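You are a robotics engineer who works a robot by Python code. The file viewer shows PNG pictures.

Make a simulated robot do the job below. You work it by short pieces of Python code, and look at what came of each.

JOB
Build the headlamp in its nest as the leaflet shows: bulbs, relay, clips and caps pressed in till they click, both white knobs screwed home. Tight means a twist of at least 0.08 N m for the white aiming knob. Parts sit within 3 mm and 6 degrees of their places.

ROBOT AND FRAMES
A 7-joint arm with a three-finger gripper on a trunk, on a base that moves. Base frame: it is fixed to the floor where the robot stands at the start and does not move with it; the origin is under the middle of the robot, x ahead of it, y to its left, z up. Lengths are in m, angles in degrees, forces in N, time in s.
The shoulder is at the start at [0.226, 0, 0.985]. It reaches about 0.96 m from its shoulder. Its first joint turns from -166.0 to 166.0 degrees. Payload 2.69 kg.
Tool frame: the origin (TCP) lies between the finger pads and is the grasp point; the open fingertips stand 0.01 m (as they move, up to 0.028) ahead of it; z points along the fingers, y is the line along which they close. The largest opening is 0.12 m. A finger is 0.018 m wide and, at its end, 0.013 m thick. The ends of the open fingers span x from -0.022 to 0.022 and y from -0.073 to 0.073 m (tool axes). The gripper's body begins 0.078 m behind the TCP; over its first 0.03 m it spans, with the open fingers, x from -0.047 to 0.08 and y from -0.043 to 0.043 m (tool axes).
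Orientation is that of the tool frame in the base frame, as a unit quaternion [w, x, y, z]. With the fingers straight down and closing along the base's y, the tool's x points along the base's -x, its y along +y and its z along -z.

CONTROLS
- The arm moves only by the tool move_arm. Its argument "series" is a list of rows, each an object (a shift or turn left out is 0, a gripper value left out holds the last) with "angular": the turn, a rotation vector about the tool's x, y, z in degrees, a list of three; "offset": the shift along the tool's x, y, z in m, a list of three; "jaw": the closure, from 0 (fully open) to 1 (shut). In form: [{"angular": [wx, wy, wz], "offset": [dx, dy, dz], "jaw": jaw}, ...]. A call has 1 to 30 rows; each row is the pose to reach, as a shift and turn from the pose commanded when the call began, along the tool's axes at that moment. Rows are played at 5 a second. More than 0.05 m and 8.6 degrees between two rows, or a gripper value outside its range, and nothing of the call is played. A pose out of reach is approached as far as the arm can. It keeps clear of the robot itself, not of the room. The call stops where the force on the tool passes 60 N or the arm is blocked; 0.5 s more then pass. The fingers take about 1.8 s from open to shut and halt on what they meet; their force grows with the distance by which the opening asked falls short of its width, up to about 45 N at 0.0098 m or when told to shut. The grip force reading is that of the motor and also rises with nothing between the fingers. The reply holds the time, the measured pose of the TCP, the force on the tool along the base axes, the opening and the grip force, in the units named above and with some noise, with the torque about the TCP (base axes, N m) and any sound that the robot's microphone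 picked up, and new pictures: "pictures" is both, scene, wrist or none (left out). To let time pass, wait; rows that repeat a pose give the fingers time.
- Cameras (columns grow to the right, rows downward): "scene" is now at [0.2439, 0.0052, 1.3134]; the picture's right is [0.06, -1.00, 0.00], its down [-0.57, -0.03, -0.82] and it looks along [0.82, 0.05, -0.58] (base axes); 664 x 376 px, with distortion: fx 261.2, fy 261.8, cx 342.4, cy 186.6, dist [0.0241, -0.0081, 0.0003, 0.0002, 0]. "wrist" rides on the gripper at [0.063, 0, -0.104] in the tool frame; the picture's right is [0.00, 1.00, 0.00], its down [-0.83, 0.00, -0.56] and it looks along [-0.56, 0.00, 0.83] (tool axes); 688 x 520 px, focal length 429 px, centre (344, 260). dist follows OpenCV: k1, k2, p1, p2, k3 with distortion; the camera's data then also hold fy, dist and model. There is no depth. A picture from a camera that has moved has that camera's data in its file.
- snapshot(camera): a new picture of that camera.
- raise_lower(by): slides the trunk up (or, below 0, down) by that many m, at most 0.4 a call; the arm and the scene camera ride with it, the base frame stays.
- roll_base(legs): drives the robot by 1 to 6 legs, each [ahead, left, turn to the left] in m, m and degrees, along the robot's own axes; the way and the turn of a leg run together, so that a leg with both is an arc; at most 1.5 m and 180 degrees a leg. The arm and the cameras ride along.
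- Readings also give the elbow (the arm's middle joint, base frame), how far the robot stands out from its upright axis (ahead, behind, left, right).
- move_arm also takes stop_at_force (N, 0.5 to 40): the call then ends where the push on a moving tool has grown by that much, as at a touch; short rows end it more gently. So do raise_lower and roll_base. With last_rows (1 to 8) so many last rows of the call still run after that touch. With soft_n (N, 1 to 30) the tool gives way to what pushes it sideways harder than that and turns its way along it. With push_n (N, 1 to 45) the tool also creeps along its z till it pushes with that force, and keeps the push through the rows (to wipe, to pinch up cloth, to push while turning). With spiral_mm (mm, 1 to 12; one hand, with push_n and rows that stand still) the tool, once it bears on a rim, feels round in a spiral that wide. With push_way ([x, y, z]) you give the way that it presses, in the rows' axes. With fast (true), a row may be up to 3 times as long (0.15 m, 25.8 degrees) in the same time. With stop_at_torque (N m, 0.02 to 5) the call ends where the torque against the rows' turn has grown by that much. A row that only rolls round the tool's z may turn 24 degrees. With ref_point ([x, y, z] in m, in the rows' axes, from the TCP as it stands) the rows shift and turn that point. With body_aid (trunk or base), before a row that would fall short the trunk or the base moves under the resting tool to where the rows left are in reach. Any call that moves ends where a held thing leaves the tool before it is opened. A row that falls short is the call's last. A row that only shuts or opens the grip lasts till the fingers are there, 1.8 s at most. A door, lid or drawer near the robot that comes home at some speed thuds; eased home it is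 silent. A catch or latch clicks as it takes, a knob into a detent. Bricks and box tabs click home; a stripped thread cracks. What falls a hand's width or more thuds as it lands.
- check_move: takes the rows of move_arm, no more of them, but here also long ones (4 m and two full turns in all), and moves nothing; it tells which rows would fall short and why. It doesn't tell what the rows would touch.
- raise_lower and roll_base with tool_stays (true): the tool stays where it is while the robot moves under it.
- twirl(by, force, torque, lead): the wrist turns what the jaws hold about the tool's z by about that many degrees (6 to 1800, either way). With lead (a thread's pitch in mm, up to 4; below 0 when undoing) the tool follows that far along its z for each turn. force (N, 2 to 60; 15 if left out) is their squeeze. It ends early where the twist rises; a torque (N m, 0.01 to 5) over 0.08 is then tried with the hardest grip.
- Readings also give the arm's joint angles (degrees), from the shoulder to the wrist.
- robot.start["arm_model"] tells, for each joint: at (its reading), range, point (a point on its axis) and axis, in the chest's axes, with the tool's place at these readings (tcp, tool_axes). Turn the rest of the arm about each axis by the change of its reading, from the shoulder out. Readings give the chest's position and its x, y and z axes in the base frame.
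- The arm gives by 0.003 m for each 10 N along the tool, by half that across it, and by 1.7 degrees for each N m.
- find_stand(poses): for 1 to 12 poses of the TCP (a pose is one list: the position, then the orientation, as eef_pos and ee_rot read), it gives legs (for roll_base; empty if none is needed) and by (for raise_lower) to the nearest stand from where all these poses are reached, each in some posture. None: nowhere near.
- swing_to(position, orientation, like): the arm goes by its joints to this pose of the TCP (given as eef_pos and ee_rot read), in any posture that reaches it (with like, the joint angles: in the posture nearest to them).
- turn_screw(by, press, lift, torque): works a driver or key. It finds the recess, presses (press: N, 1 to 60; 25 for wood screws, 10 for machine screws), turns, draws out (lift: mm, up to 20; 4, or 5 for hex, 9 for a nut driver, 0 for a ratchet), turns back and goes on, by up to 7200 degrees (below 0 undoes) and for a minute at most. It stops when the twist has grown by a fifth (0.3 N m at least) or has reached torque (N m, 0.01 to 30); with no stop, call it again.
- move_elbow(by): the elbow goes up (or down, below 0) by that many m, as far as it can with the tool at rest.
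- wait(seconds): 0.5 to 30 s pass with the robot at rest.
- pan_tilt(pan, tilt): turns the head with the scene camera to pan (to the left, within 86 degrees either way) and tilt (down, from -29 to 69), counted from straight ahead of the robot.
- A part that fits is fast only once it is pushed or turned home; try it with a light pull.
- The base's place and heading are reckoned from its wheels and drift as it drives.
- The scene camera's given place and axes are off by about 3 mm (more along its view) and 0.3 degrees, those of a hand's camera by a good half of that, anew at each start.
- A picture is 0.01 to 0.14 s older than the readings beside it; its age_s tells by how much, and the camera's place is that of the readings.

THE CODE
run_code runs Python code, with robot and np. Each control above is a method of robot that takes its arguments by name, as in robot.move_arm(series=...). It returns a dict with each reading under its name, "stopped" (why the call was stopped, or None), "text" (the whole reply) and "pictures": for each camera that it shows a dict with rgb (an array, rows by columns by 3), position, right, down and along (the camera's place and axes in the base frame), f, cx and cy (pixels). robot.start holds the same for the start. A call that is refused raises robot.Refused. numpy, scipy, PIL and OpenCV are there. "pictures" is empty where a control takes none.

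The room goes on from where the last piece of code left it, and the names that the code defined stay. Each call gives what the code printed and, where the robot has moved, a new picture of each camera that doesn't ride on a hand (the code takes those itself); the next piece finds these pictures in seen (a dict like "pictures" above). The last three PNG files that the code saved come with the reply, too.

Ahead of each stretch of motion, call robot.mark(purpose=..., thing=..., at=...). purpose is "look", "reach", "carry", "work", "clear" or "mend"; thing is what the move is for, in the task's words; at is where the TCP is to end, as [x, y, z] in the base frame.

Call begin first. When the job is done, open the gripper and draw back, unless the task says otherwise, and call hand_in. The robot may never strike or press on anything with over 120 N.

Request:
begin()

```text
The code runs in /workdir/runs/start0.
t: 0.0
eef_pos: [0.4361, 0.237, 1.1464]
ee_rot: [-0.001, 0.0, 1.0, 0.003]
force: [0.2, 0.3, -1.4]
ft_torque: [0.01, 0.0, 0.01]
gripper_width: 0.1202
grasp_force: 0.1
joint angles: [19.7, 123.8, -47.9, 101.9, -43.2, 115.2, -73.4]
elbow: [0.5043, -0.0758, 1.2042]
trunk travel left (down, up): [-0.562, 0.051]
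robot x, y, heading: [-0.0001, -0.0013, -0.0]
stands out: [0.579, 0.306, 0.318, 0.306]
chest position: [0.1257, 0.0011, 0.985]
chest axes: [[1.0, 0.0, 0.0], [0.0, 1.0, 0.0], [0.0, 0.0, 1.0]]
head pan, tilt: [3.4, 35.2]
at 0 s; pictures: scene
```

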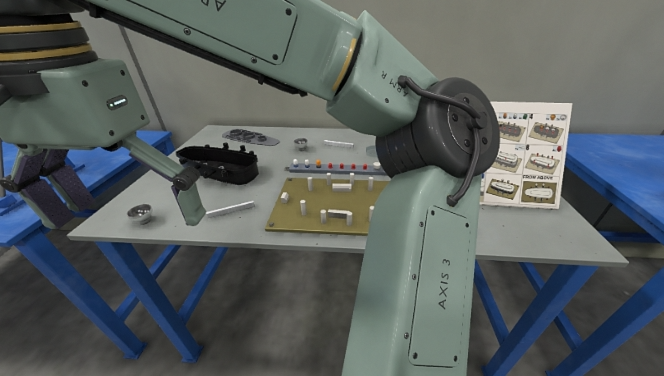

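```python
from PIL import Image
import cv2, os, json
print(robot.start.keys())
for k,v in robot.start.items():
    if k not in('pictures','text'): print(k,v)
r=robot.snapshot(camera='wrist')
print(r['text'])
for k,v in r['pictures'].items():
    print(k,{a:b for a,b in v.items() if a!='rgb'})
Image.fromarray(r['pictures']['wrist']['rgb']).save('w0.png')
s=robot.snapshot(camera='scene')['pictures']['scene']
print({a:b for a,b in s.items() if a!='rgb'})
Image.fromarray(s['rgb']).resize((1992,1128),Image.LANCZOS).save('s0.png')
print(os.listdir('.'))
print([a for a in dir(robot) if not a.startswith('_')])
```

```text
dict_keys(['stopped', 'text', 't', 'eef_pos', 'ee_rot', 'force', 'ft_torque', 'gripper_width', 'grasp_force', 'joint angles', 'elbow', 'trunk travel left (down, up)', 'robot x, y, heading', 'stands out', 'chest position', 'chest axes', 'head pan, tilt', 'pictures', 'arm_model'])
stopped None
t 0.0
eef_pos [0.4361, 0.237, 1.1464]
ee_rot [-0.001, 0.0, 1.0, 0.003]
force [0.2, 0.3, -1.4]
ft_torque [0.01, 0.0, 0.01]
gripper_width 0.1202
grasp_force 0.1
joint angles [19.7, 123.8, -47.9, 101.9, -43.2, 115.2, -73.4]
elbow [0.5043, -0.0758, 1.2042]
trunk travel left (down, up) [-0.562, 0.051]
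robot x, y, heading [-0.0001, -0.0013, -0.0]
stands out [0.579, 0.306, 0.318, 0.306]
chest position [0.1257, 0.0011, 0.985]
chest axes [[1.0, 0.0, 0.0], [0.0, 1.0, 0.0], [0.0, 0.0, 1.0]]
head pan, tilt [3.4, 35.2]
arm_model {'at': [19.72, 123.76, -47.95, 101.87, -43.18, 115.16, -73.36], 'range': [[-164.0, 164.0], [-66.0, 124.0], [-147.0, 147.0], [2.0, 147.0], [-164.0, 164.0], [-115.0, 115.0], [-172.0, 172.0]], 'point': [[0.1, 0.0, 0.1], [0.1, 0.0, 0.0], [0.1845, -0.0303, 0.06], [0.3782, -0.0719, 0.2197], [0.3747, 0.024, 0.2925], [0.3114, 0.2357, 0.398], [0.3113, 0.2361, 0.328]], 'axis': [[0.0, 0.0, -1.0], [-0.3374, -0.9414, 0.0], [0.7826, -0.2805, 0.5557], [-0.6144, -0.4913, 0.6173], [-0.2587, 0.8646, 0.4307], [-0.9581, -0.2865, -0.0003], [-0.0015, 0.0059, -1.0]], 'slides': [False, False, False, False, False, False, False], 'tcp': [0.3111, 0.2371, 0.1626], 'tool_axes': [[-1.0, -0.0001, 0.0015], [-0.0001, 1.0, 0.0059], [-0.0015, 0.0059, -1.0]]}
taken
wrist {'position': array([0.3747, 0.2366, 1.2515]), 'right': array([-0.0041,  1.    ,  0.0047]), 'down': array([8.323e-01, 7.000e-04, 5.543e-01]), 'along': array([ 0.5543,  0.0062, -0.8323]), 'f': 429.2, 'cx': 344.0, 'cy': 260.0, 'age_s': 0.047}
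{'position': array([0.2439, 0.0052, 1.3134]), 'right': array([ 0.0594, -0.9982,  0.    ]), 'down': array([-0.5749, -0.0342, -0.8175]), 'along': array([ 0.816 ,  0.0485, -0.576 ]), 'f': 261.2, 'cx': 342.4, 'cy': 186.6, 'fy': 261.8, 'dist': array([ 0.0241, -0.0081,  0.0003,  0.0002,  0.    ]), 'model': 'radial', 'age_s': 0.036}
['now.json', '.link', 's0.png', '.new', '.mark', '.shown', 'printed.txt', 'w0.png', 'pics']
['Refused', 'start']
at 0 s; pictures: w0.png, s0.png
```

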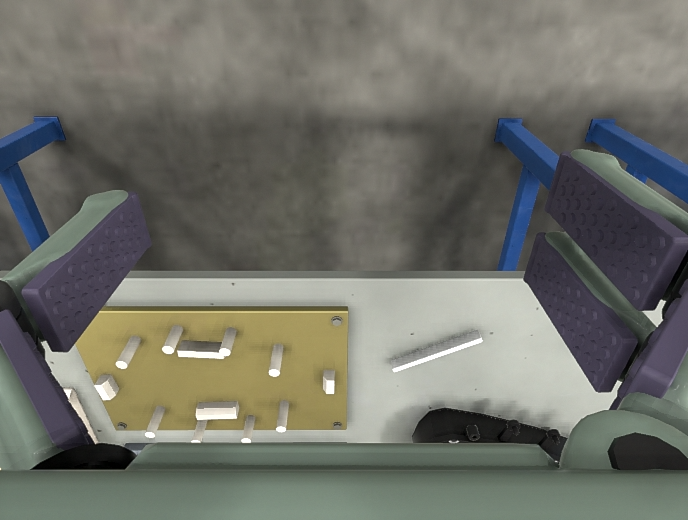

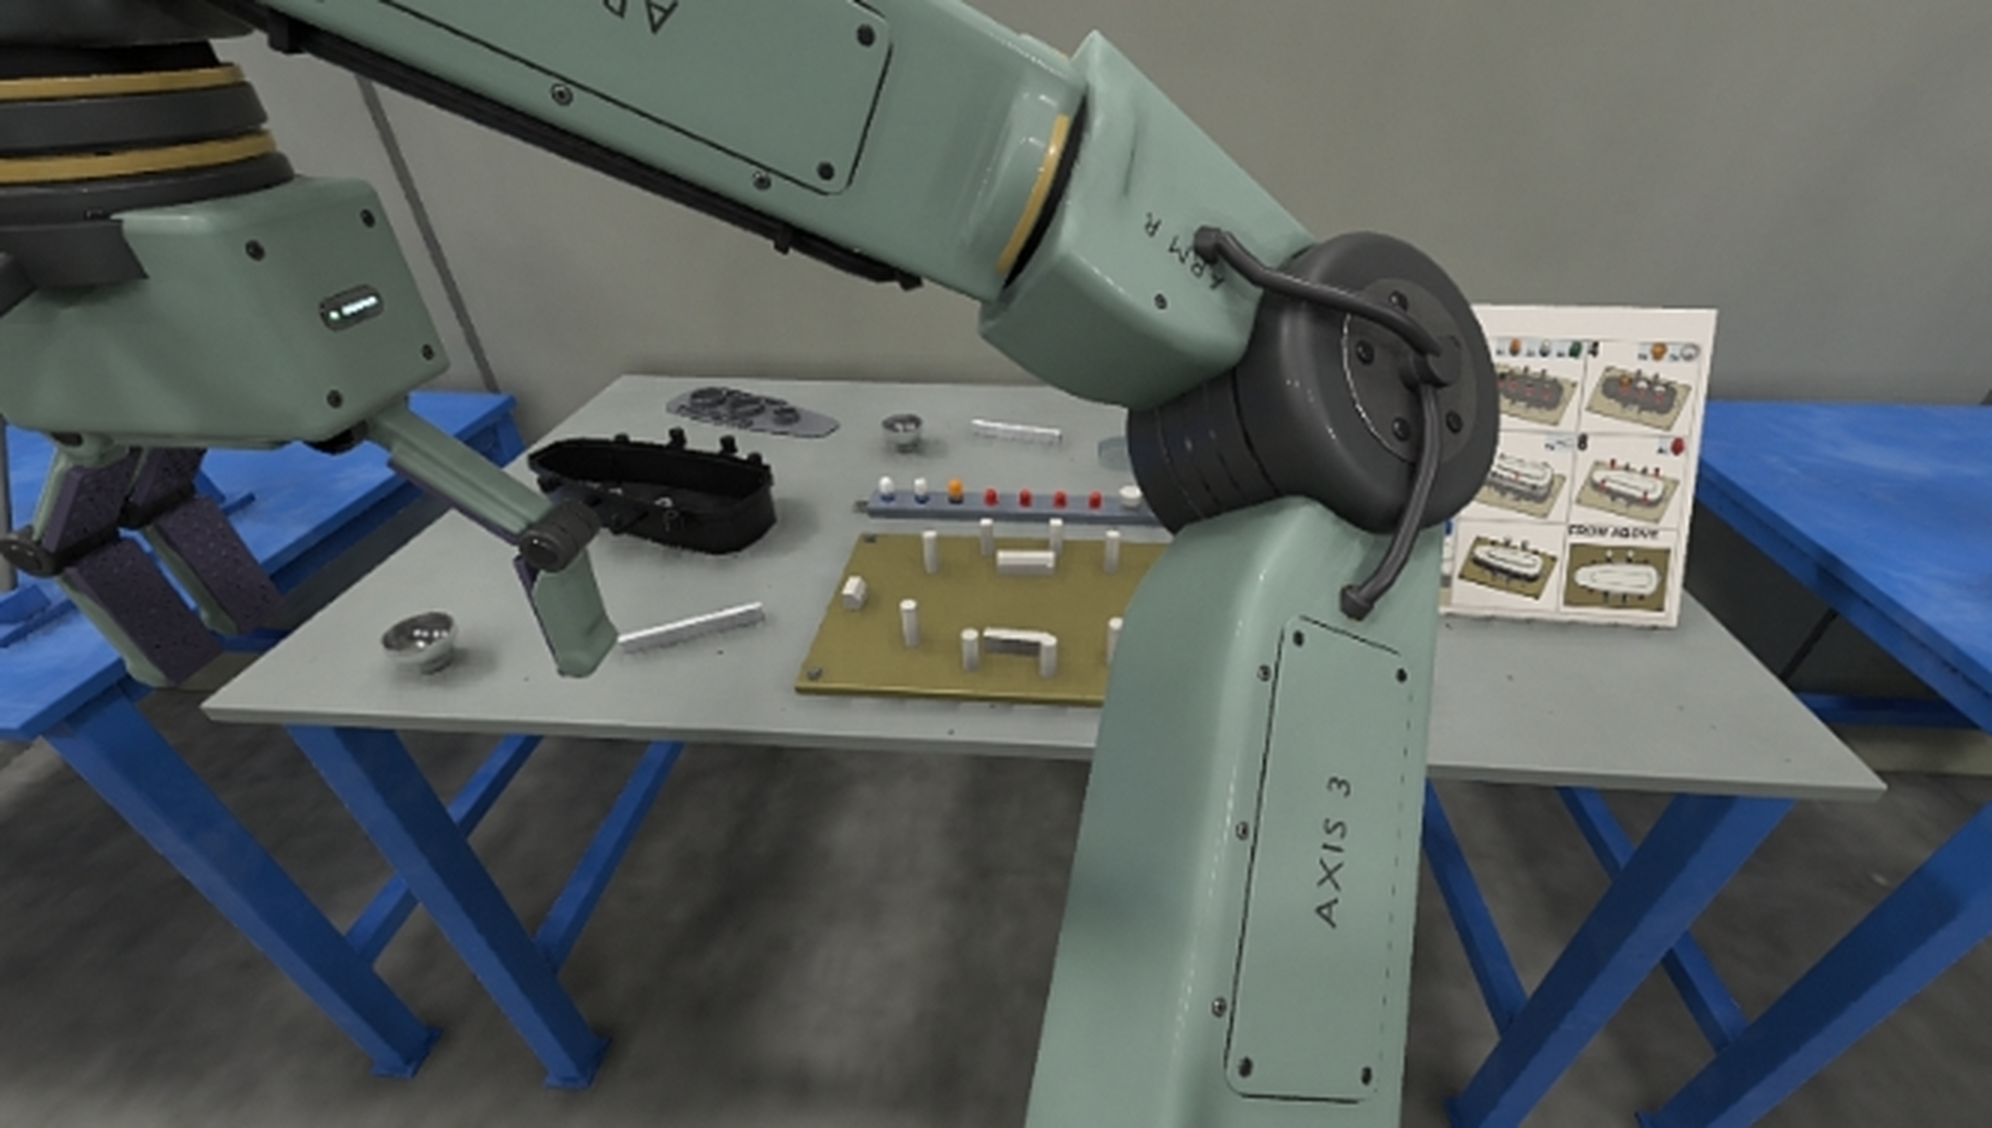

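```python
lib = r'''
import numpy as np, cv2, pickle, os
from PIL import Image, ImageDraw
from scipy.spatial.transform import Rotation as Rot, Slerp
np.set_printoptions(precision=4,suppress=True,linewidth=160)
def q2R(q): return Rot.from_quat([q[1],q[2],q[3],q[0]]).as_matrix()
def R2q(R):
    q=Rot.from_matrix(R).as_quat(); return [float(q[3]),float(q[0]),float(q[1]),float(q[2])]
def camR(c):
    M=np.array([c['right'],c['down'],c['along']],float).T
    u,s,vt=np.linalg.svd(M); return u@vt
def camK(c): return np.array([[c['f'],0,c['cx']],[0,c.get('fy',c['f']),c['cy']],[0,0,1.]])
def ray(c,uv):
    d=np.array(c.get('dist',np.zeros(5)),float)
    p=cv2.undistortPoints(np.array(uv,float).reshape(1,1,2),camK(c),d).ravel()
    v=camR(c)@np.array([p[0],p[1],1.]); return np.array(c['position'],float),v/np.linalg.norm(v)
def onz(c,uv,z):
    o,v=ray(c,uv); return o+v*(z-o[2])/v[2]
def proj(c,P):
    P=np.atleast_2d(np.array(P,float)); X=(P-c['position'])@camR(c)
    d=np.array(c.get('dist',np.zeros(5)),float)
    p,_=cv2.projectPoints(X,np.zeros(3),np.zeros(3),camK(c),d); return p.reshape(-1,2)
def tri(*obs):
    A=np.zeros((3,3));b=np.zeros(3);rs=[ray(c,uv) for c,uv in obs]
    for o,v in rs:
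        M=np.eye(3)-np.outer(v,v);A+=M;b+=M@o
    P=np.linalg.solve(A,b)
    return P,[float(np.round(np.linalg.norm(proj(c,P)[0]-np.array(uv)),2)) for c,uv in obs]
def crop(c,box,s,name,grid=True,gamma=1.0,pts=None,rot=False):
    rgb=c['rgb'] if isinstance(c,dict) else c
    x0,y0,x1,y1=box
    a=rgb.astype(float)/255
    a=(np.clip(a,0,1)**gamma*255).astype(np.uint8)
    im=Image.fromarray(a).crop(box).resize((int((x1-x0)*s),int((y1-y0)*s)),Image.BICUBIC)
    d=ImageDraw.Draw(im)
    if grid:
        st=10 if s>=5 else (20 if s>=2.5 else 50)
        for x in range((x0//st+1)*st,x1,st):
            X=(x-x0+.5)*s; d.line([X,0,X,7],fill=(255,255,0)); d.text((X+2,7),str(x),fill=(255,255,0))
        for y in range((y0//st+1)*st,y1,st):
            Y=(y-y0+.5)*s; d.line([0,Y,7,Y],fill=(255,255,0)); d.text((9,Y-5),str(y),fill=(255,255,0))
    if pts is not None:
        for u,v in pts:
            X=(u-x0+.5)*s;Y=(v-y0+.5)*s; d.ellipse([X-1.5,Y-1.5,X+1.5,Y+1.5],fill=(0,255,0))
    if rot: im=im.rotate(180)
    im.save(name); return im
'''
open('lib.py','w').write(lib); exec(lib)
W0=r['pictures']['wrist']; S0=s
print(tri((W0,(336,321)),(S0,(271.3,224.3))))
print(tri((W0,(336,426)),(S0,(289.5,179.5))))
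print(tri((W0,(481,339)),(S0,(207,213.5))))
print(tri((W0,(275,373)),(S0,(302.7,201.3))))
for n,uv in dict(tl=(68,236),tr=(628,263),bl=(208,125),leafBR=(559,209),leafBL=(482,204),bowl=(141,220),hous=(220,175),plate=(250,138),bowl2=(301,148),bar2=(339,145),bulb=(295,168)).items():
    print(n,[onz(S0,uv,z) for z in (0.75,0.78)])
```

```text
(array([0.7585, 0.23  , 0.8186]), [1.49, 0.74])
(array([0.9748, 0.2285, 0.8239]), [2.41, 1.06])
(array([0.8035, 0.435 , 0.8073]), [0.89, 0.45])
(array([0.811 , 0.1496, 0.8611]), [1.82, 0.83])
tl [array([0.7458, 0.8371, 0.75  ]), array([0.7191, 0.7928, 0.78  ])]
tr [array([ 0.7414, -0.7135,  0.75  ]), array([ 0.7149, -0.6752,  0.78  ])]
bl [array([1.5912, 0.8353, 0.75  ]), array([1.5194, 0.7911, 0.78  ])]
leafBR [array([ 0.957 , -0.6688,  0.75  ]), array([ 0.919 , -0.6329,  0.78  ])]
leafBL [array([ 0.9681, -0.4275,  0.75  ]), array([ 0.9295, -0.4045,  0.78  ])]
bowl [array([0.8234, 0.6736, 0.75  ]), array([0.7925, 0.638 , 0.78  ])]
hous [array([1.0931, 0.5434, 0.75  ]), array([1.0479, 0.5147, 0.78  ])]
plate [array([1.4399, 0.5449, 0.75  ]), array([1.3762, 0.5162, 0.78  ])]
bowl2 [array([1.3463, 0.267 , 0.75  ]), array([1.2876, 0.253 , 0.78  ])]
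bar2 [array([1.3888, 0.0898, 0.75  ]), array([1.3278, 0.0853, 0.78  ])]
bulb [array([1.1643, 0.2575, 0.75  ]), array([1.1153, 0.2441, 0.78  ])]
at 0 s; pictures: none, as the robot has not moved
```

```python
lib2 = r'''
from scipy.optimize import least_squares
AM=robot.start['arm_model']
def fk(q,chest=None,cax=None,links=False):
    T=np.eye(4); pts=[]
    for i in range(7):
        a=np.array(AM['axis'][i]);a=a/np.linalg.norm(a);p=np.array(AM['point'][i])
        pts.append(T[:3,:3]@p+T[:3,3])
        R=Rot.from_rotvec(a*np.radians(q[i]-AM['at'][i])).as_matrix()
        M=np.eye(4);M[:3,:3]=R;M[:3,3]=p-R@p;T=T@M
    P=T[:3,:3]@np.array(AM['tcp'])+T[:3,3]; R=T[:3,:3]@np.array(AM['tool_axes']).T
    if chest is not None:
        C=np.eye(3) if cax is None else np.array(cax).T
        P=C@P+chest;R=C@R;pts=[C@p+chest for p in pts]
    return (P,R,np.array(pts)) if links else (P,R)
LO=np.array(AM['range'])[:,0];HI=np.array(AM['range'])[:,1]
def ik(P,R,q0,chest,cax=None,w=1e-4):
    def f(q):
        p,r=fk(q,chest,cax)
        return np.r_[p-P,0.3*Rot.from_matrix(r@R.T).as_rotvec(),w*np.radians(q-q0)]
    q0=np.clip(np.array(q0,float),LO+.01,HI-.01)
    s=least_squares(f,q0,bounds=(LO,HI))
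    return s.x,float(np.linalg.norm(s.fun[:6]))
def Rdown(yaw=0,pitch=0,roll=0):
    # yaw about base z; yaw 0: closing along base y, camera on the robot's side; pitch>0: fingers lean away from camera side
    return Rot.from_euler('z',yaw,degrees=True).as_matrix()@Rot.from_euler('y',-pitch,degrees=True).as_matrix()@Rot.from_euler('x',roll,degrees=True).as_matrix()@np.diag([-1.,1,-1])
'''
open('lib2.py','w').write(lib2); exec(lib2)
print(fk(robot.start['joint angles'],np.array(robot.start['chest position']),links=True))
print(fk(np.zeros(7),links=True))
BR=onz(S0,(559,208.5),0.803);BL=onz(S0,(482,204),0.803);print(BR,BL)
e=(BR-BL)/np.linalg.norm(BR-BL)
o,v=ray(S0,(572,103)); t=((BR-o)@e)/(v@e); TR=o+t*v; print(TR,np.linalg.norm(TR-BR))
for uv in [(510,125),(47,125),(600,125)]: print(onz(W0,uv,0.0))
for uv in [(135,352),(190,355),(500,372)]: print(onz(S0,uv,0.0))
for n,uv in dict(tl=(68,236),tr=(628,263),bl=(208,125)).items(): print(n,onz(S0,uv,0.80))
print(onz(W0,(340,277),0.80))
crop(S0,(470,90,590,220),8,'a.png')
```

```text
(array([0.4365, 0.2381, 1.1478]), array([[-1.    , -0.0018,  0.0002],
       [-0.0018,  1.    ,  0.0054],
       [-0.0002,  0.0054, -1.    ]]), array([[ 0.2257,  0.0011,  1.085 ],
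       [ 0.2257,  0.0011,  0.985 ],
       [ 0.3102, -0.0292,  1.0451],
       [ 0.5038, -0.0707,  1.2049],
       [ 0.5001,  0.0252,  1.2777],
       [ 0.4364,  0.2368,  1.3832],
       [ 0.4364,  0.2372,  1.3132]]))
(array([ 0.1   ,  0.    , -0.9554]), array([[-1.    ,  0.0001,  0.    ],
       [ 0.0001,  1.    , -0.0001],
       [-0.    , -0.0001, -1.    ]]), array([[ 0.1   ,  0.    ,  0.1   ],
       [ 0.1   ,  0.    ,  0.    ],
       [ 0.1   , -0.    , -0.108 ],
       [ 0.1353, -0.    , -0.36  ],
       [ 0.1   ,  0.    , -0.4752],
       [ 0.1   ,  0.    , -0.72  ],
       [ 0.1   ,  0.    , -0.79  ]]))
[ 0.8923 -0.6068  0.803 ] [ 0.9    -0.3868  0.803 ]
[ 1.0478 -0.6122  1.0692] 0.3083333707071822
[0.7371 0.7257 0.    ]
[ 0.7406 -0.6135  0.    ]
[0.7364 0.9876 0.    ]
[0.7434 0.9836 0.    ]
[0.7443 0.7271 0.    ]
[ 0.7601 -0.6463 -0.    ]
tl [0.7013 0.7633 0.8   ]
tr [ 0.6972 -0.6497  0.8   ]
bl [1.4716 0.7616 0.8   ]
[0.7019 0.2349 0.8   ]
at 0 s; pictures: a.png
```

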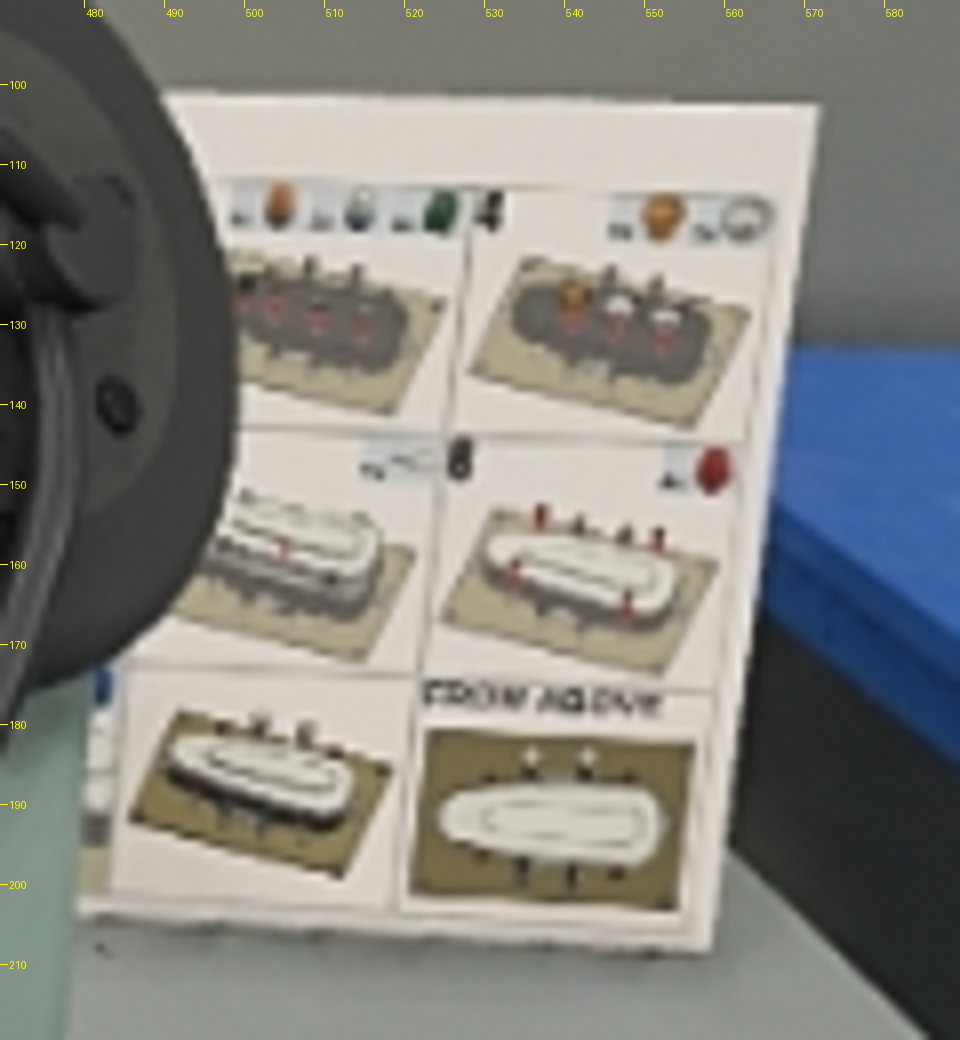

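```python
PICS={}
def keep(name,c):
    PICS[name]=c; pickle.dump(c,open(f'pic_{name}.pkl','wb')); return c
keep('W0',W0);keep('S0',S0)
robot.mark(purpose='look',thing='leaflet and parts on the bench',at=[0.786,0.237,1.146])
r=robot.roll_base(legs=[[0.35,0,0]])
print(r['text'])
S1=keep('S1',r['pictures']['scene'])
W1=keep('W1',robot.snapshot(camera='wrist')['pictures']['wrist'])
crop(W1,(0,0,688,520),2,'w.png',rot=True,grid=False)
crop(S1,(0,0,664,376),3,'s.png')
```

```text
t: 2.5
eef_pos: [0.7826, 0.2419, 1.147]
ee_rot: [-0.002, -0.002, 1.0, 0.003]
force: [0.9, 0.7, -0.9]
ft_torque: [-0.01, 0.04, -0.01]
gripper_width: 0.1202
grasp_force: 0.0
joint angles: [19.7, 123.8, -47.9, 101.9, -43.2, 115.2, -73.4]
elbow: [0.8484, -0.0651, 1.2009]
trunk travel left (down, up): [-0.562, 0.051]
robot x, y, heading: [0.3446, 0.0002, 0.1]
stands out: [0.579, 0.306, 0.318, 0.306]
chest position: [0.4729, 0.0025, 0.9847]
chest axes: [[1.0, 0.0033, -0.0002], [-0.0033, 1.0, 0.0], [0.0002, 0.0, 1.0]]
head pan, tilt: [3.4, 35.2]
at 3 s; pictures: scene, w.png, s.png
```

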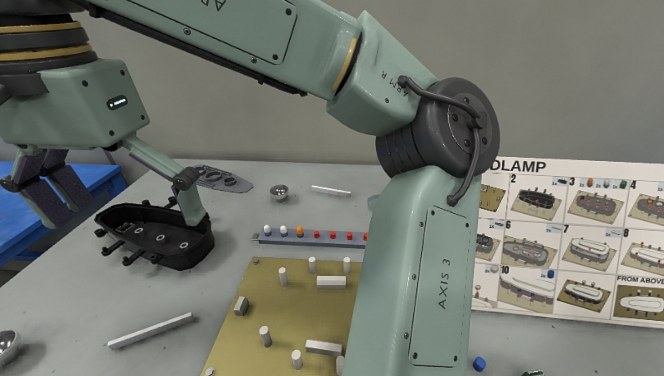

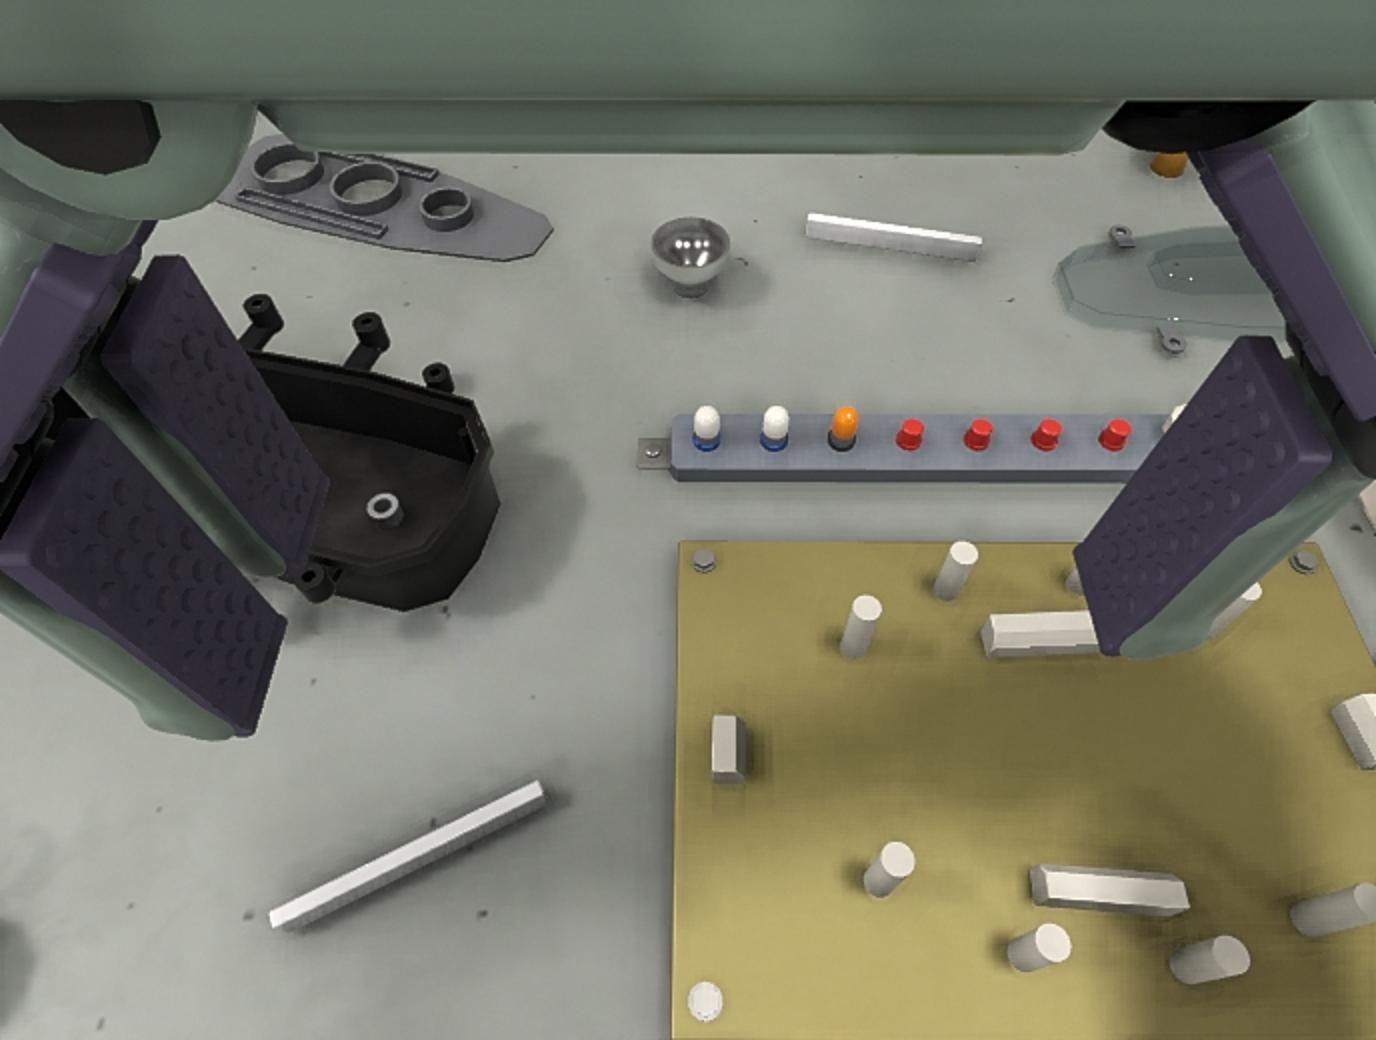

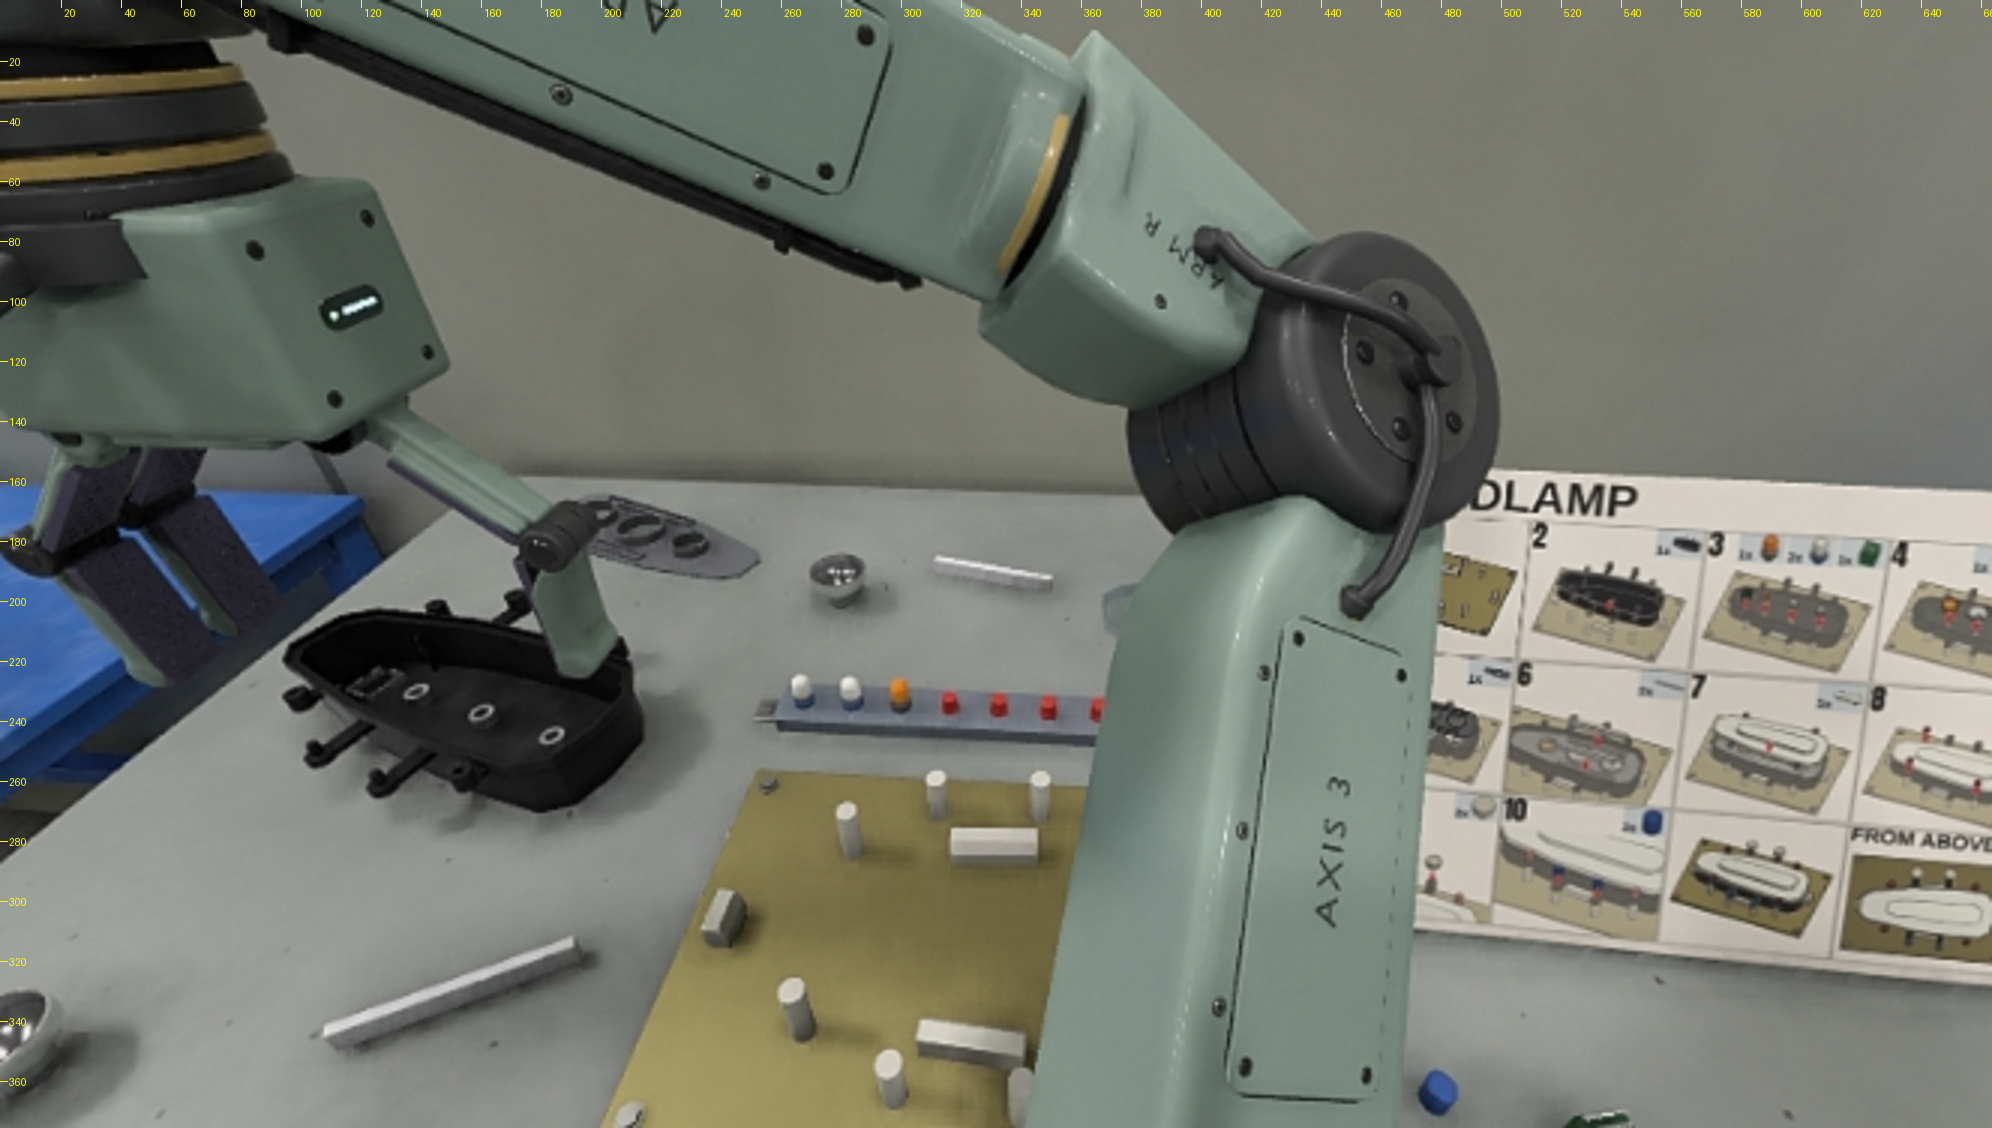

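```python
lib3 = r'''
import time
ST={}
def upd(r,cmd=None):
    ST['r']=r
    if 'eef_pos' in r:
        ST['P']=np.array(r['eef_pos']);ST['R']=q2R(r['ee_rot'])
        ST['q']=np.array(r['joint angles']);ST['chest']=np.array(r['chest position']);ST['cax']=r['chest axes']
    if cmd is None: ST['cP'],ST['cR']=ST['P'].copy(),ST['R'].copy()
    else: ST['cP'],ST['cR']=np.array(cmd[0],float),np.array(cmd[1],float)
    return r
def brief(r):
    std={'t','eef_pos','ee_rot','force','ft_torque','gripper_width','grasp_force','joint angles','elbow','trunk travel left (down, up)','robot x, y, heading','stands out','chest position','chest axes','head pan, tilt'}
    R=q2R(r['ee_rot']); e=Rot.from_matrix(R@np.diag([-1.,1,-1])).as_euler('ZYX',degrees=True)
    print('t',r['t'],'P',r['eef_pos'],'ypr',np.round(e*[1,-1,1],1),'F',r['force'],'T',r['ft_torque'],'w',r['gripper_width'],'g',r['grasp_force'],'q',r['joint angles'],'STOP:' if r['stopped'] else '',r['stopped'] or '')
    for l in r['text'].split('\n'):
        if l.split(':')[0] not in std and l.strip(): print('   >',l)
def jaw(w): return float(np.clip(1-w/0.12,0,1))
def torows(poses,P0=None,R0=None):
    P0=ST['cP'] if P0 is None else P0; R0=ST['cR'] if R0 is None else R0
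    rows=[]
    for P,R,j in poses:
        d={'offset':[float(x) for x in R0.T@(np.array(P)-P0)],'angular':[float(x) for x in Rot.from_matrix(R0.T@R).as_rotvec(degrees=True)]}
        if j is not None: d['jaw']=float(j)
        rows.append(d)
    return rows
def plan(wps,step=0.04,astep=7.5,blend=0.04,P0=None,R0=None,j0=None,ease=True):
    # wps: list of (P,R or None,jaw or None); smooth path through them, corners rounded
    P0=ST['cP'] if P0 is None else P0; R0=ST['cR'] if R0 is None else R0
    j0=ST.get('jaw',0.) if j0 is None else j0
    Ps=[np.array(P0,float)];Rs=[R0];Js=[j0]
    for w in wps:
        Ps.append(np.array(w[0],float));Rs.append(Rs[-1] if len(w)<2 or w[1] is None else w[1]);Js.append(Js[-1] if len(w)<3 or w[2] is None else w[2])
    L=[max(np.linalg.norm(Ps[i+1]-Ps[i])/step,np.degrees(Rot.from_matrix(Rs[i].T@Rs[i+1]).magnitude())/astep,1e-3) for i in range(len(wps))]
    T=np.r_[0,np.cumsum(L)]; sl=Slerp(T,Rot.from_matrix(np.array(Rs))); Ps=np.array(Ps)
    def lin(t): return np.array([np.interp(t,T,Ps[:,k]) for k in range(3)])
    def pos(t):
        for i in range(1,len(T)-1):
            la=np.linalg.norm(Ps[i]-Ps[i-1]);lb=np.linalg.norm(Ps[i+1]-Ps[i])
            if min(la,lb)<1e-4: continue
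            b=min(blend,la*.45,lb*.45); ta=T[i]-b/la*L[i-1]; tb=T[i]+b/lb*L[i]
            if ta<t<tb:
                u=0.5*(t-ta)/(T[i]-ta) if t<T[i] else .5+.5*(t-T[i])/(tb-T[i])
                return (1-u)**2*lin(ta)+2*u*(1-u)*Ps[i]+u*u*lin(tb)
        return lin(t)
    if ease and T[-1]>1.2:
        n=int(np.ceil(T[-1]+1.0)); v=np.ones(n); v[0]=.55; v[-1]=.45
        ts=np.cumsum(v)/v.sum()*T[-1]
    else:
        n=max(1,int(np.ceil(T[-1]))); ts=np.arange(1,n+1)/n*T[-1]
    ts=np.minimum(ts,T[-1])
    chg=max(abs(np.array(Js)-j0))>1e-9
    return [(pos(t),sl(t).as_matrix(),float(np.interp(t,T,Js)) if chg else None) for t in ts]
def play(poses,quiet=False,**kw):
    out=None
    nch=int(np.ceil(len(poses)/30)); m=int(np.ceil(len(poses)/nch))
    for i in range(0,len(poses),m):
        ch=poses[i:i+m]
        out=robot.move_arm(series=torows(ch),**kw)
        js=[p[2] for p in ch if p[2] is not None]
        if js: ST['jaw']=js[-1]
        dev=np.linalg.norm(np.array(out['eef_pos'])-ch[-1][0])
        if out['stopped'] or dev>0.012 or any(k in kw for k in('push_n','soft_n')): upd(out)
        else: upd(out,ch[-1][:2])
        if out['stopped'] or dev>0.012: break
    if not quiet: brief(out)
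    return out
def go(wps,step=0.04,astep=7.5,blend=0.04,ease=True,**kw): return play(plan(wps,step,astep,blend,ease=ease),**kw)
def chk(wps):
    Rl=ST['cR'];ps=[]
    for w in wps:
        Rl=Rl if len(w)<2 or w[1] is None else w[1]; ps.append((w[0],Rl,None))
    print(robot.check_move(series=torows(ps))['text'])
def grip(w,n=1,**kw):
    r=robot.move_arm(series=[{'jaw':jaw(w)}]*n,**kw); ST['jaw']=jaw(w); upd(r,(ST['cP'],ST['cR'])); brief(r); return r
def shot(name,cam='wrist',n=6):
    cs=[robot.snapshot(camera=cam)['pictures'][cam] for i in range(n)]
    c=dict(cs[-1]); c['rgb']=np.mean([x['rgb'] for x in cs],0).round().astype(np.uint8)
    for k in('position','right','down','along'): c[k]=np.mean([x[k] for x in cs],0)
    c['sd']=np.std([np.r_[x['position'],x['along']] for x in cs],0)
    c['P']=ST['P'].copy();c['R']=ST['R'].copy();c['cP']=ST['cP'].copy();c['cR']=ST['cR'].copy();c['q']=ST['q'].copy();c['chest']=ST['chest'].copy()
    return keep(name,c)
'''
open('lib3.py','w').write(lib3); exec(lib3)
upd(r); ST['jaw']=0.
c=shot('W1');print(c['sd'],c['position'],c['right'])
S1=shot('S1','scene');print(S1['sd'],S1['position'])
W1=c
wps=[([0.88,0.03,1.07],Rdown(0,12)),([0.865,-0.295,1.0],Rdown(0,26))]
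chk(wps+[([0.865,-0.50,1.0],Rdown(0,26))])
```

```text
[0. 0. 0. 0. 0. 0.] [0.7196 0.2404 1.2516] [-0.008   1.      0.0053]
[0. 0. 0. 0. 0. 0.] [0.5901 0.0088 1.3133]
would fall short: row 3 (row 3: joint 6, 7 at its end (1 is at the shoulder); short by 0.155 m and 0.0 degrees; another posture of the arm reaches the last pose; with body_aid the robot looks for a place from which the rows are in reach)
at 3 s; pictures: scene
```

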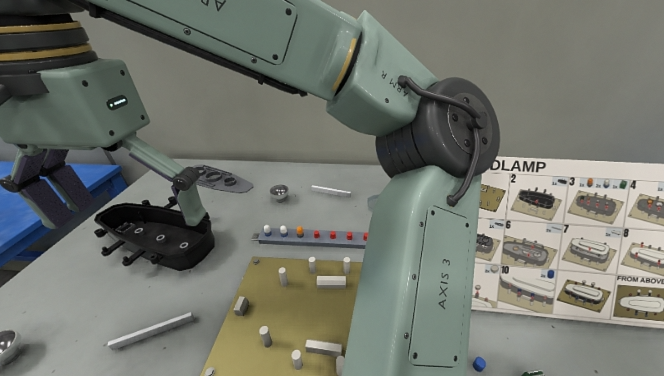

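```python
robot.mark(purpose='look',thing='leaflet',at=[0.865,-0.295,1.0])
r=go(wps)
L1=shot('L1'); crop(L1,(0,0,688,520),2.5,'w.png',rot=True,grid=False)
S2=shot('S2','scene'); crop(S2,(0,0,664,376),3,'s.png')
print(L1['position'],L1['sd'])
```

```text
t 6.3 P [0.8651, -0.2949, 1.0016] ypr [-0.3 26.1  0.2] F [0.3, -0.1, -0.6] T [-0.07, -0.03, -0.02] w 0.1202 g 0.1 q [109.0, 87.4, -49.2, 120.0, -76.6, 100.9, -165.7]  
   > joints allow a turn about the tool's z of: [150.0, 0.0]
[ 0.763  -0.2939  1.0658] [0. 0. 0. 0. 0. 0.]
at 6 s; pictures: scene, w.png, s.png
```

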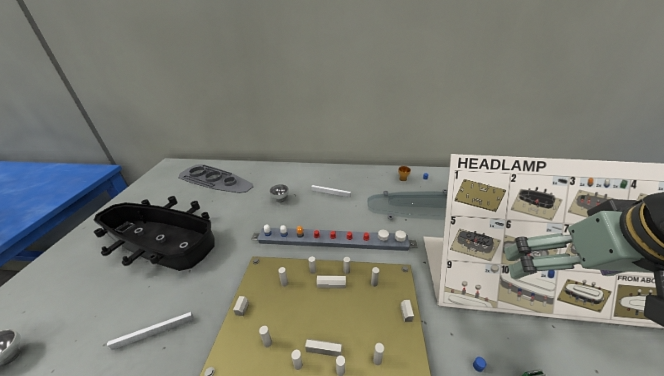

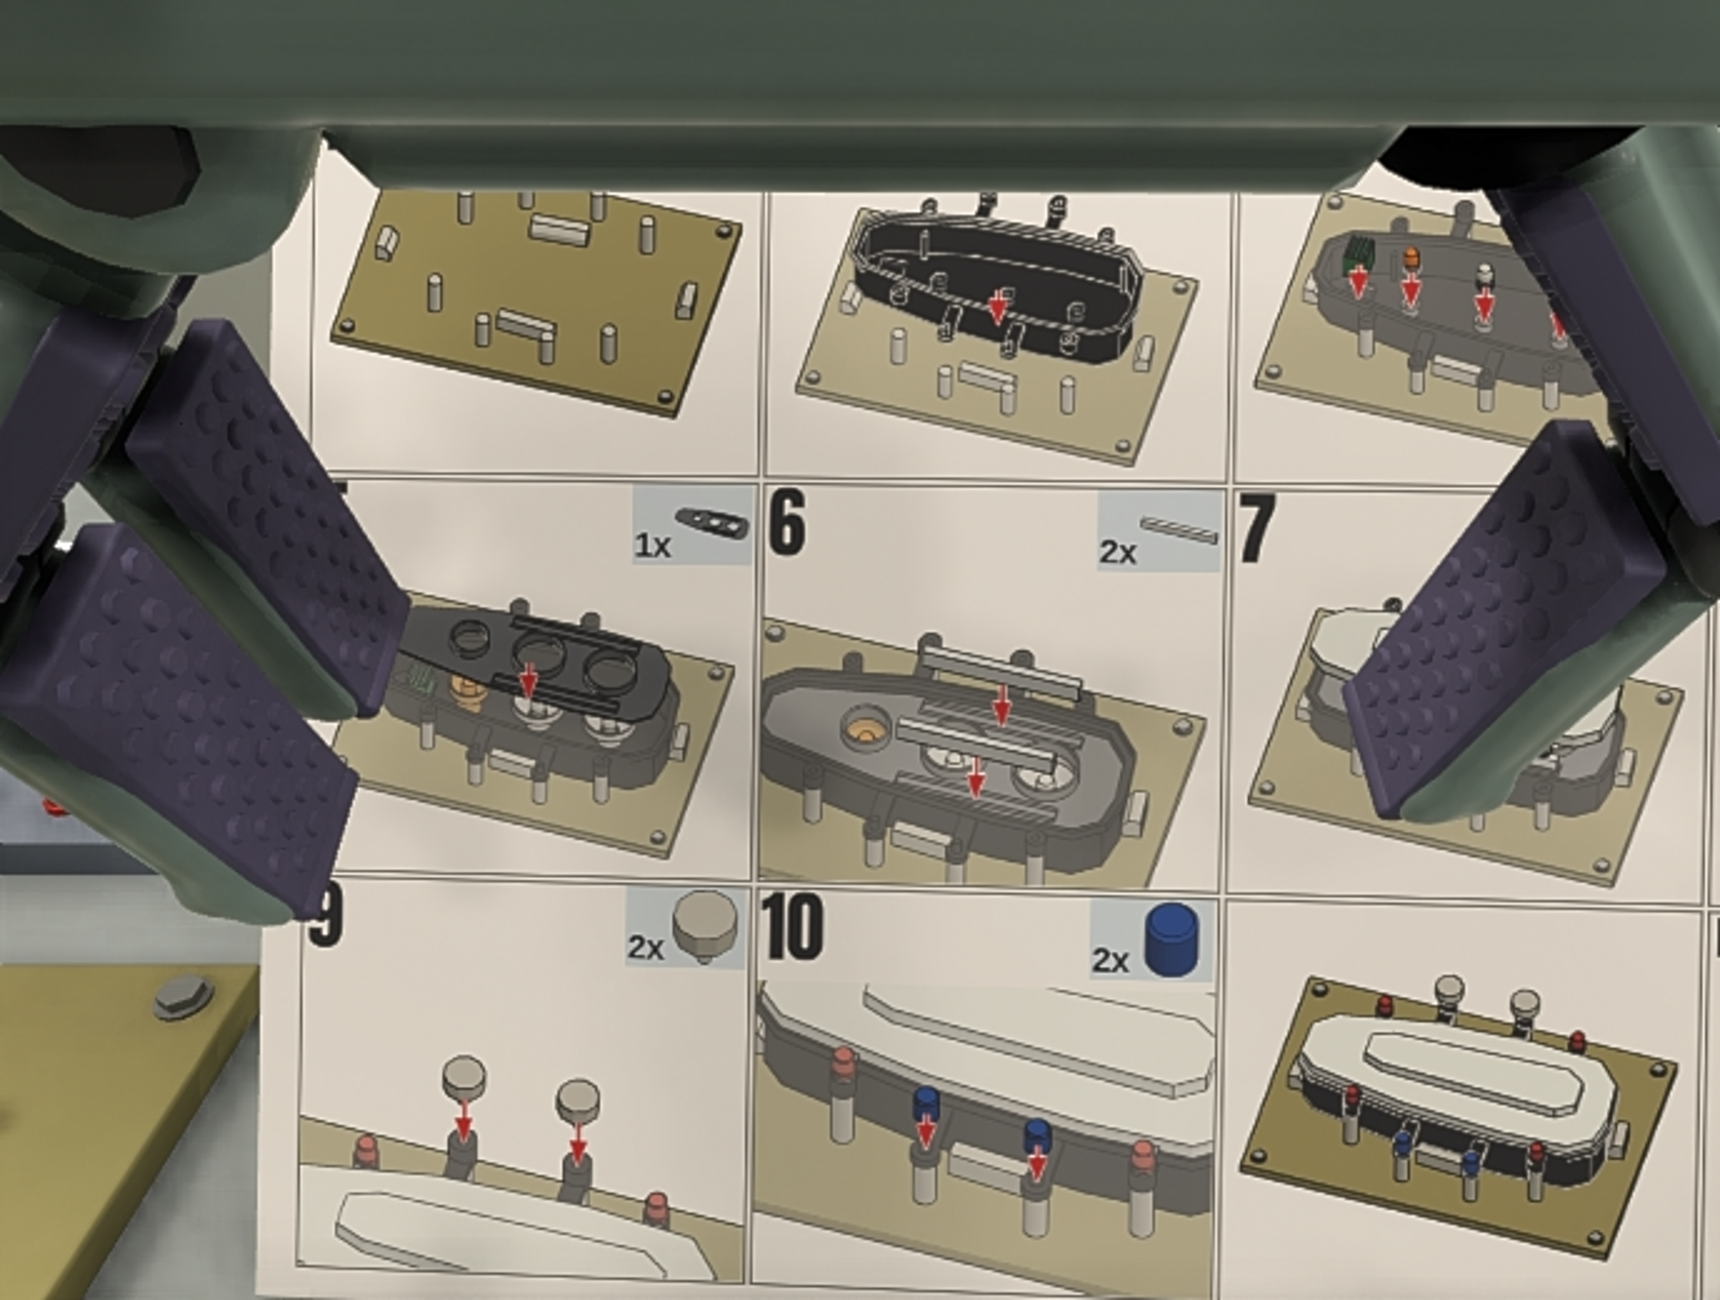

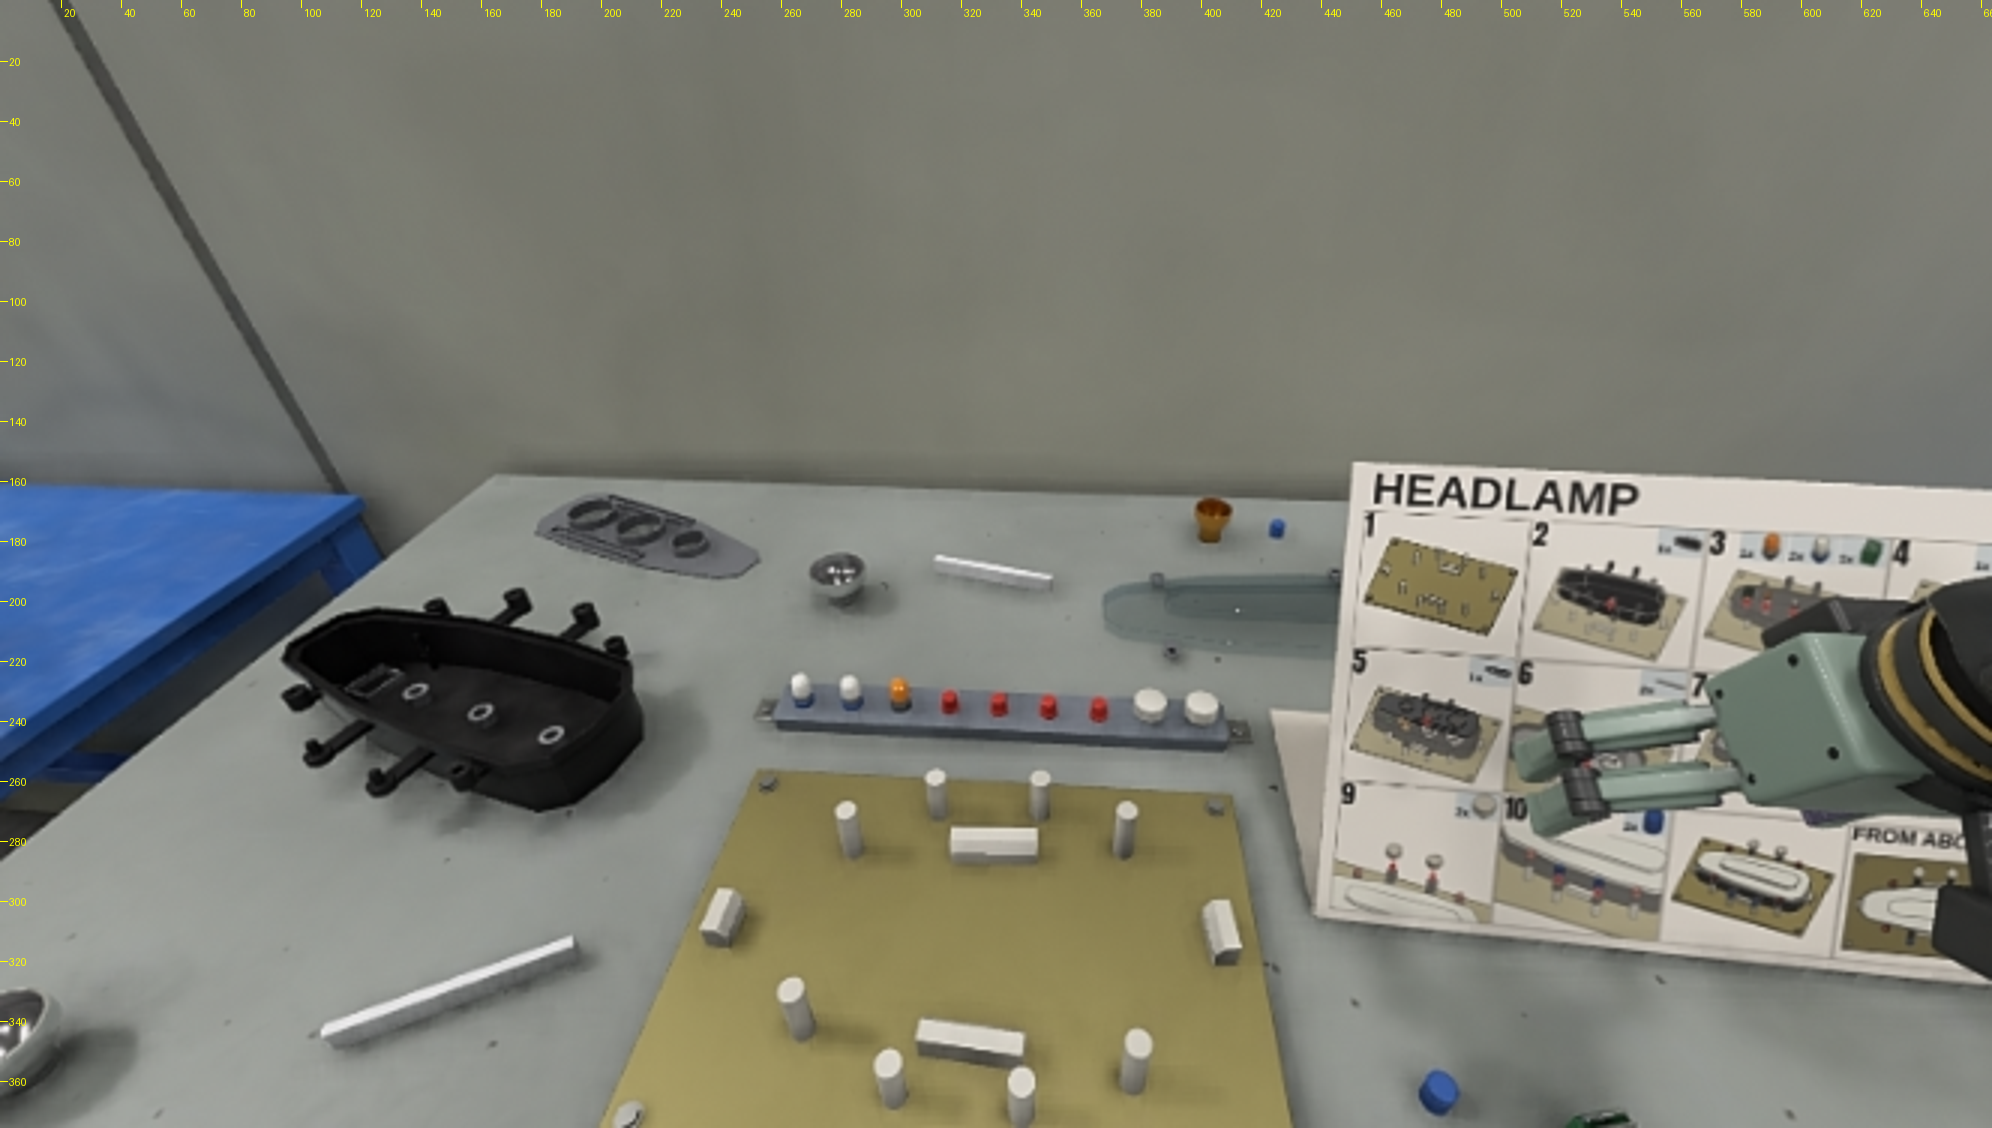

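```python
wps=[([0.865,-0.445,1.035],Rdown(-26,33))]
chk(wps)
robot.mark(purpose='look',thing='leaflet',at=wps[-1][0])
r=go(wps)
L2=shot('L2'); crop(L2,(0,0,688,520),2.5,'w.png',rot=True,grid=False)
robot.mark(purpose='look',thing='parts on the bench',at=wps[-1][0])
r=robot.pan_tilt(pan=3.4,tilt=55); print(r['head pan, tilt'])
S3=shot('S3','scene'); crop(S3,(0,0,664,376),3,'s.png')
```

```text
every row is in reach
t 8.0 P [0.8655, -0.445, 1.0353] ypr [-26.3  32.9   0.2] F [-0.1, 0.1, -0.1] T [-0.03, 0.02, -0.01] w 0.1202 g 0.1 q [111.0, 90.4, -51.2, 104.1, -90.9, 96.4, -161.2]  
   > joints allow a turn about the tool's z of: [330.0, -10.0]
[3.4, 55.0]
at 9 s; pictures: scene, w.png, s.png
```

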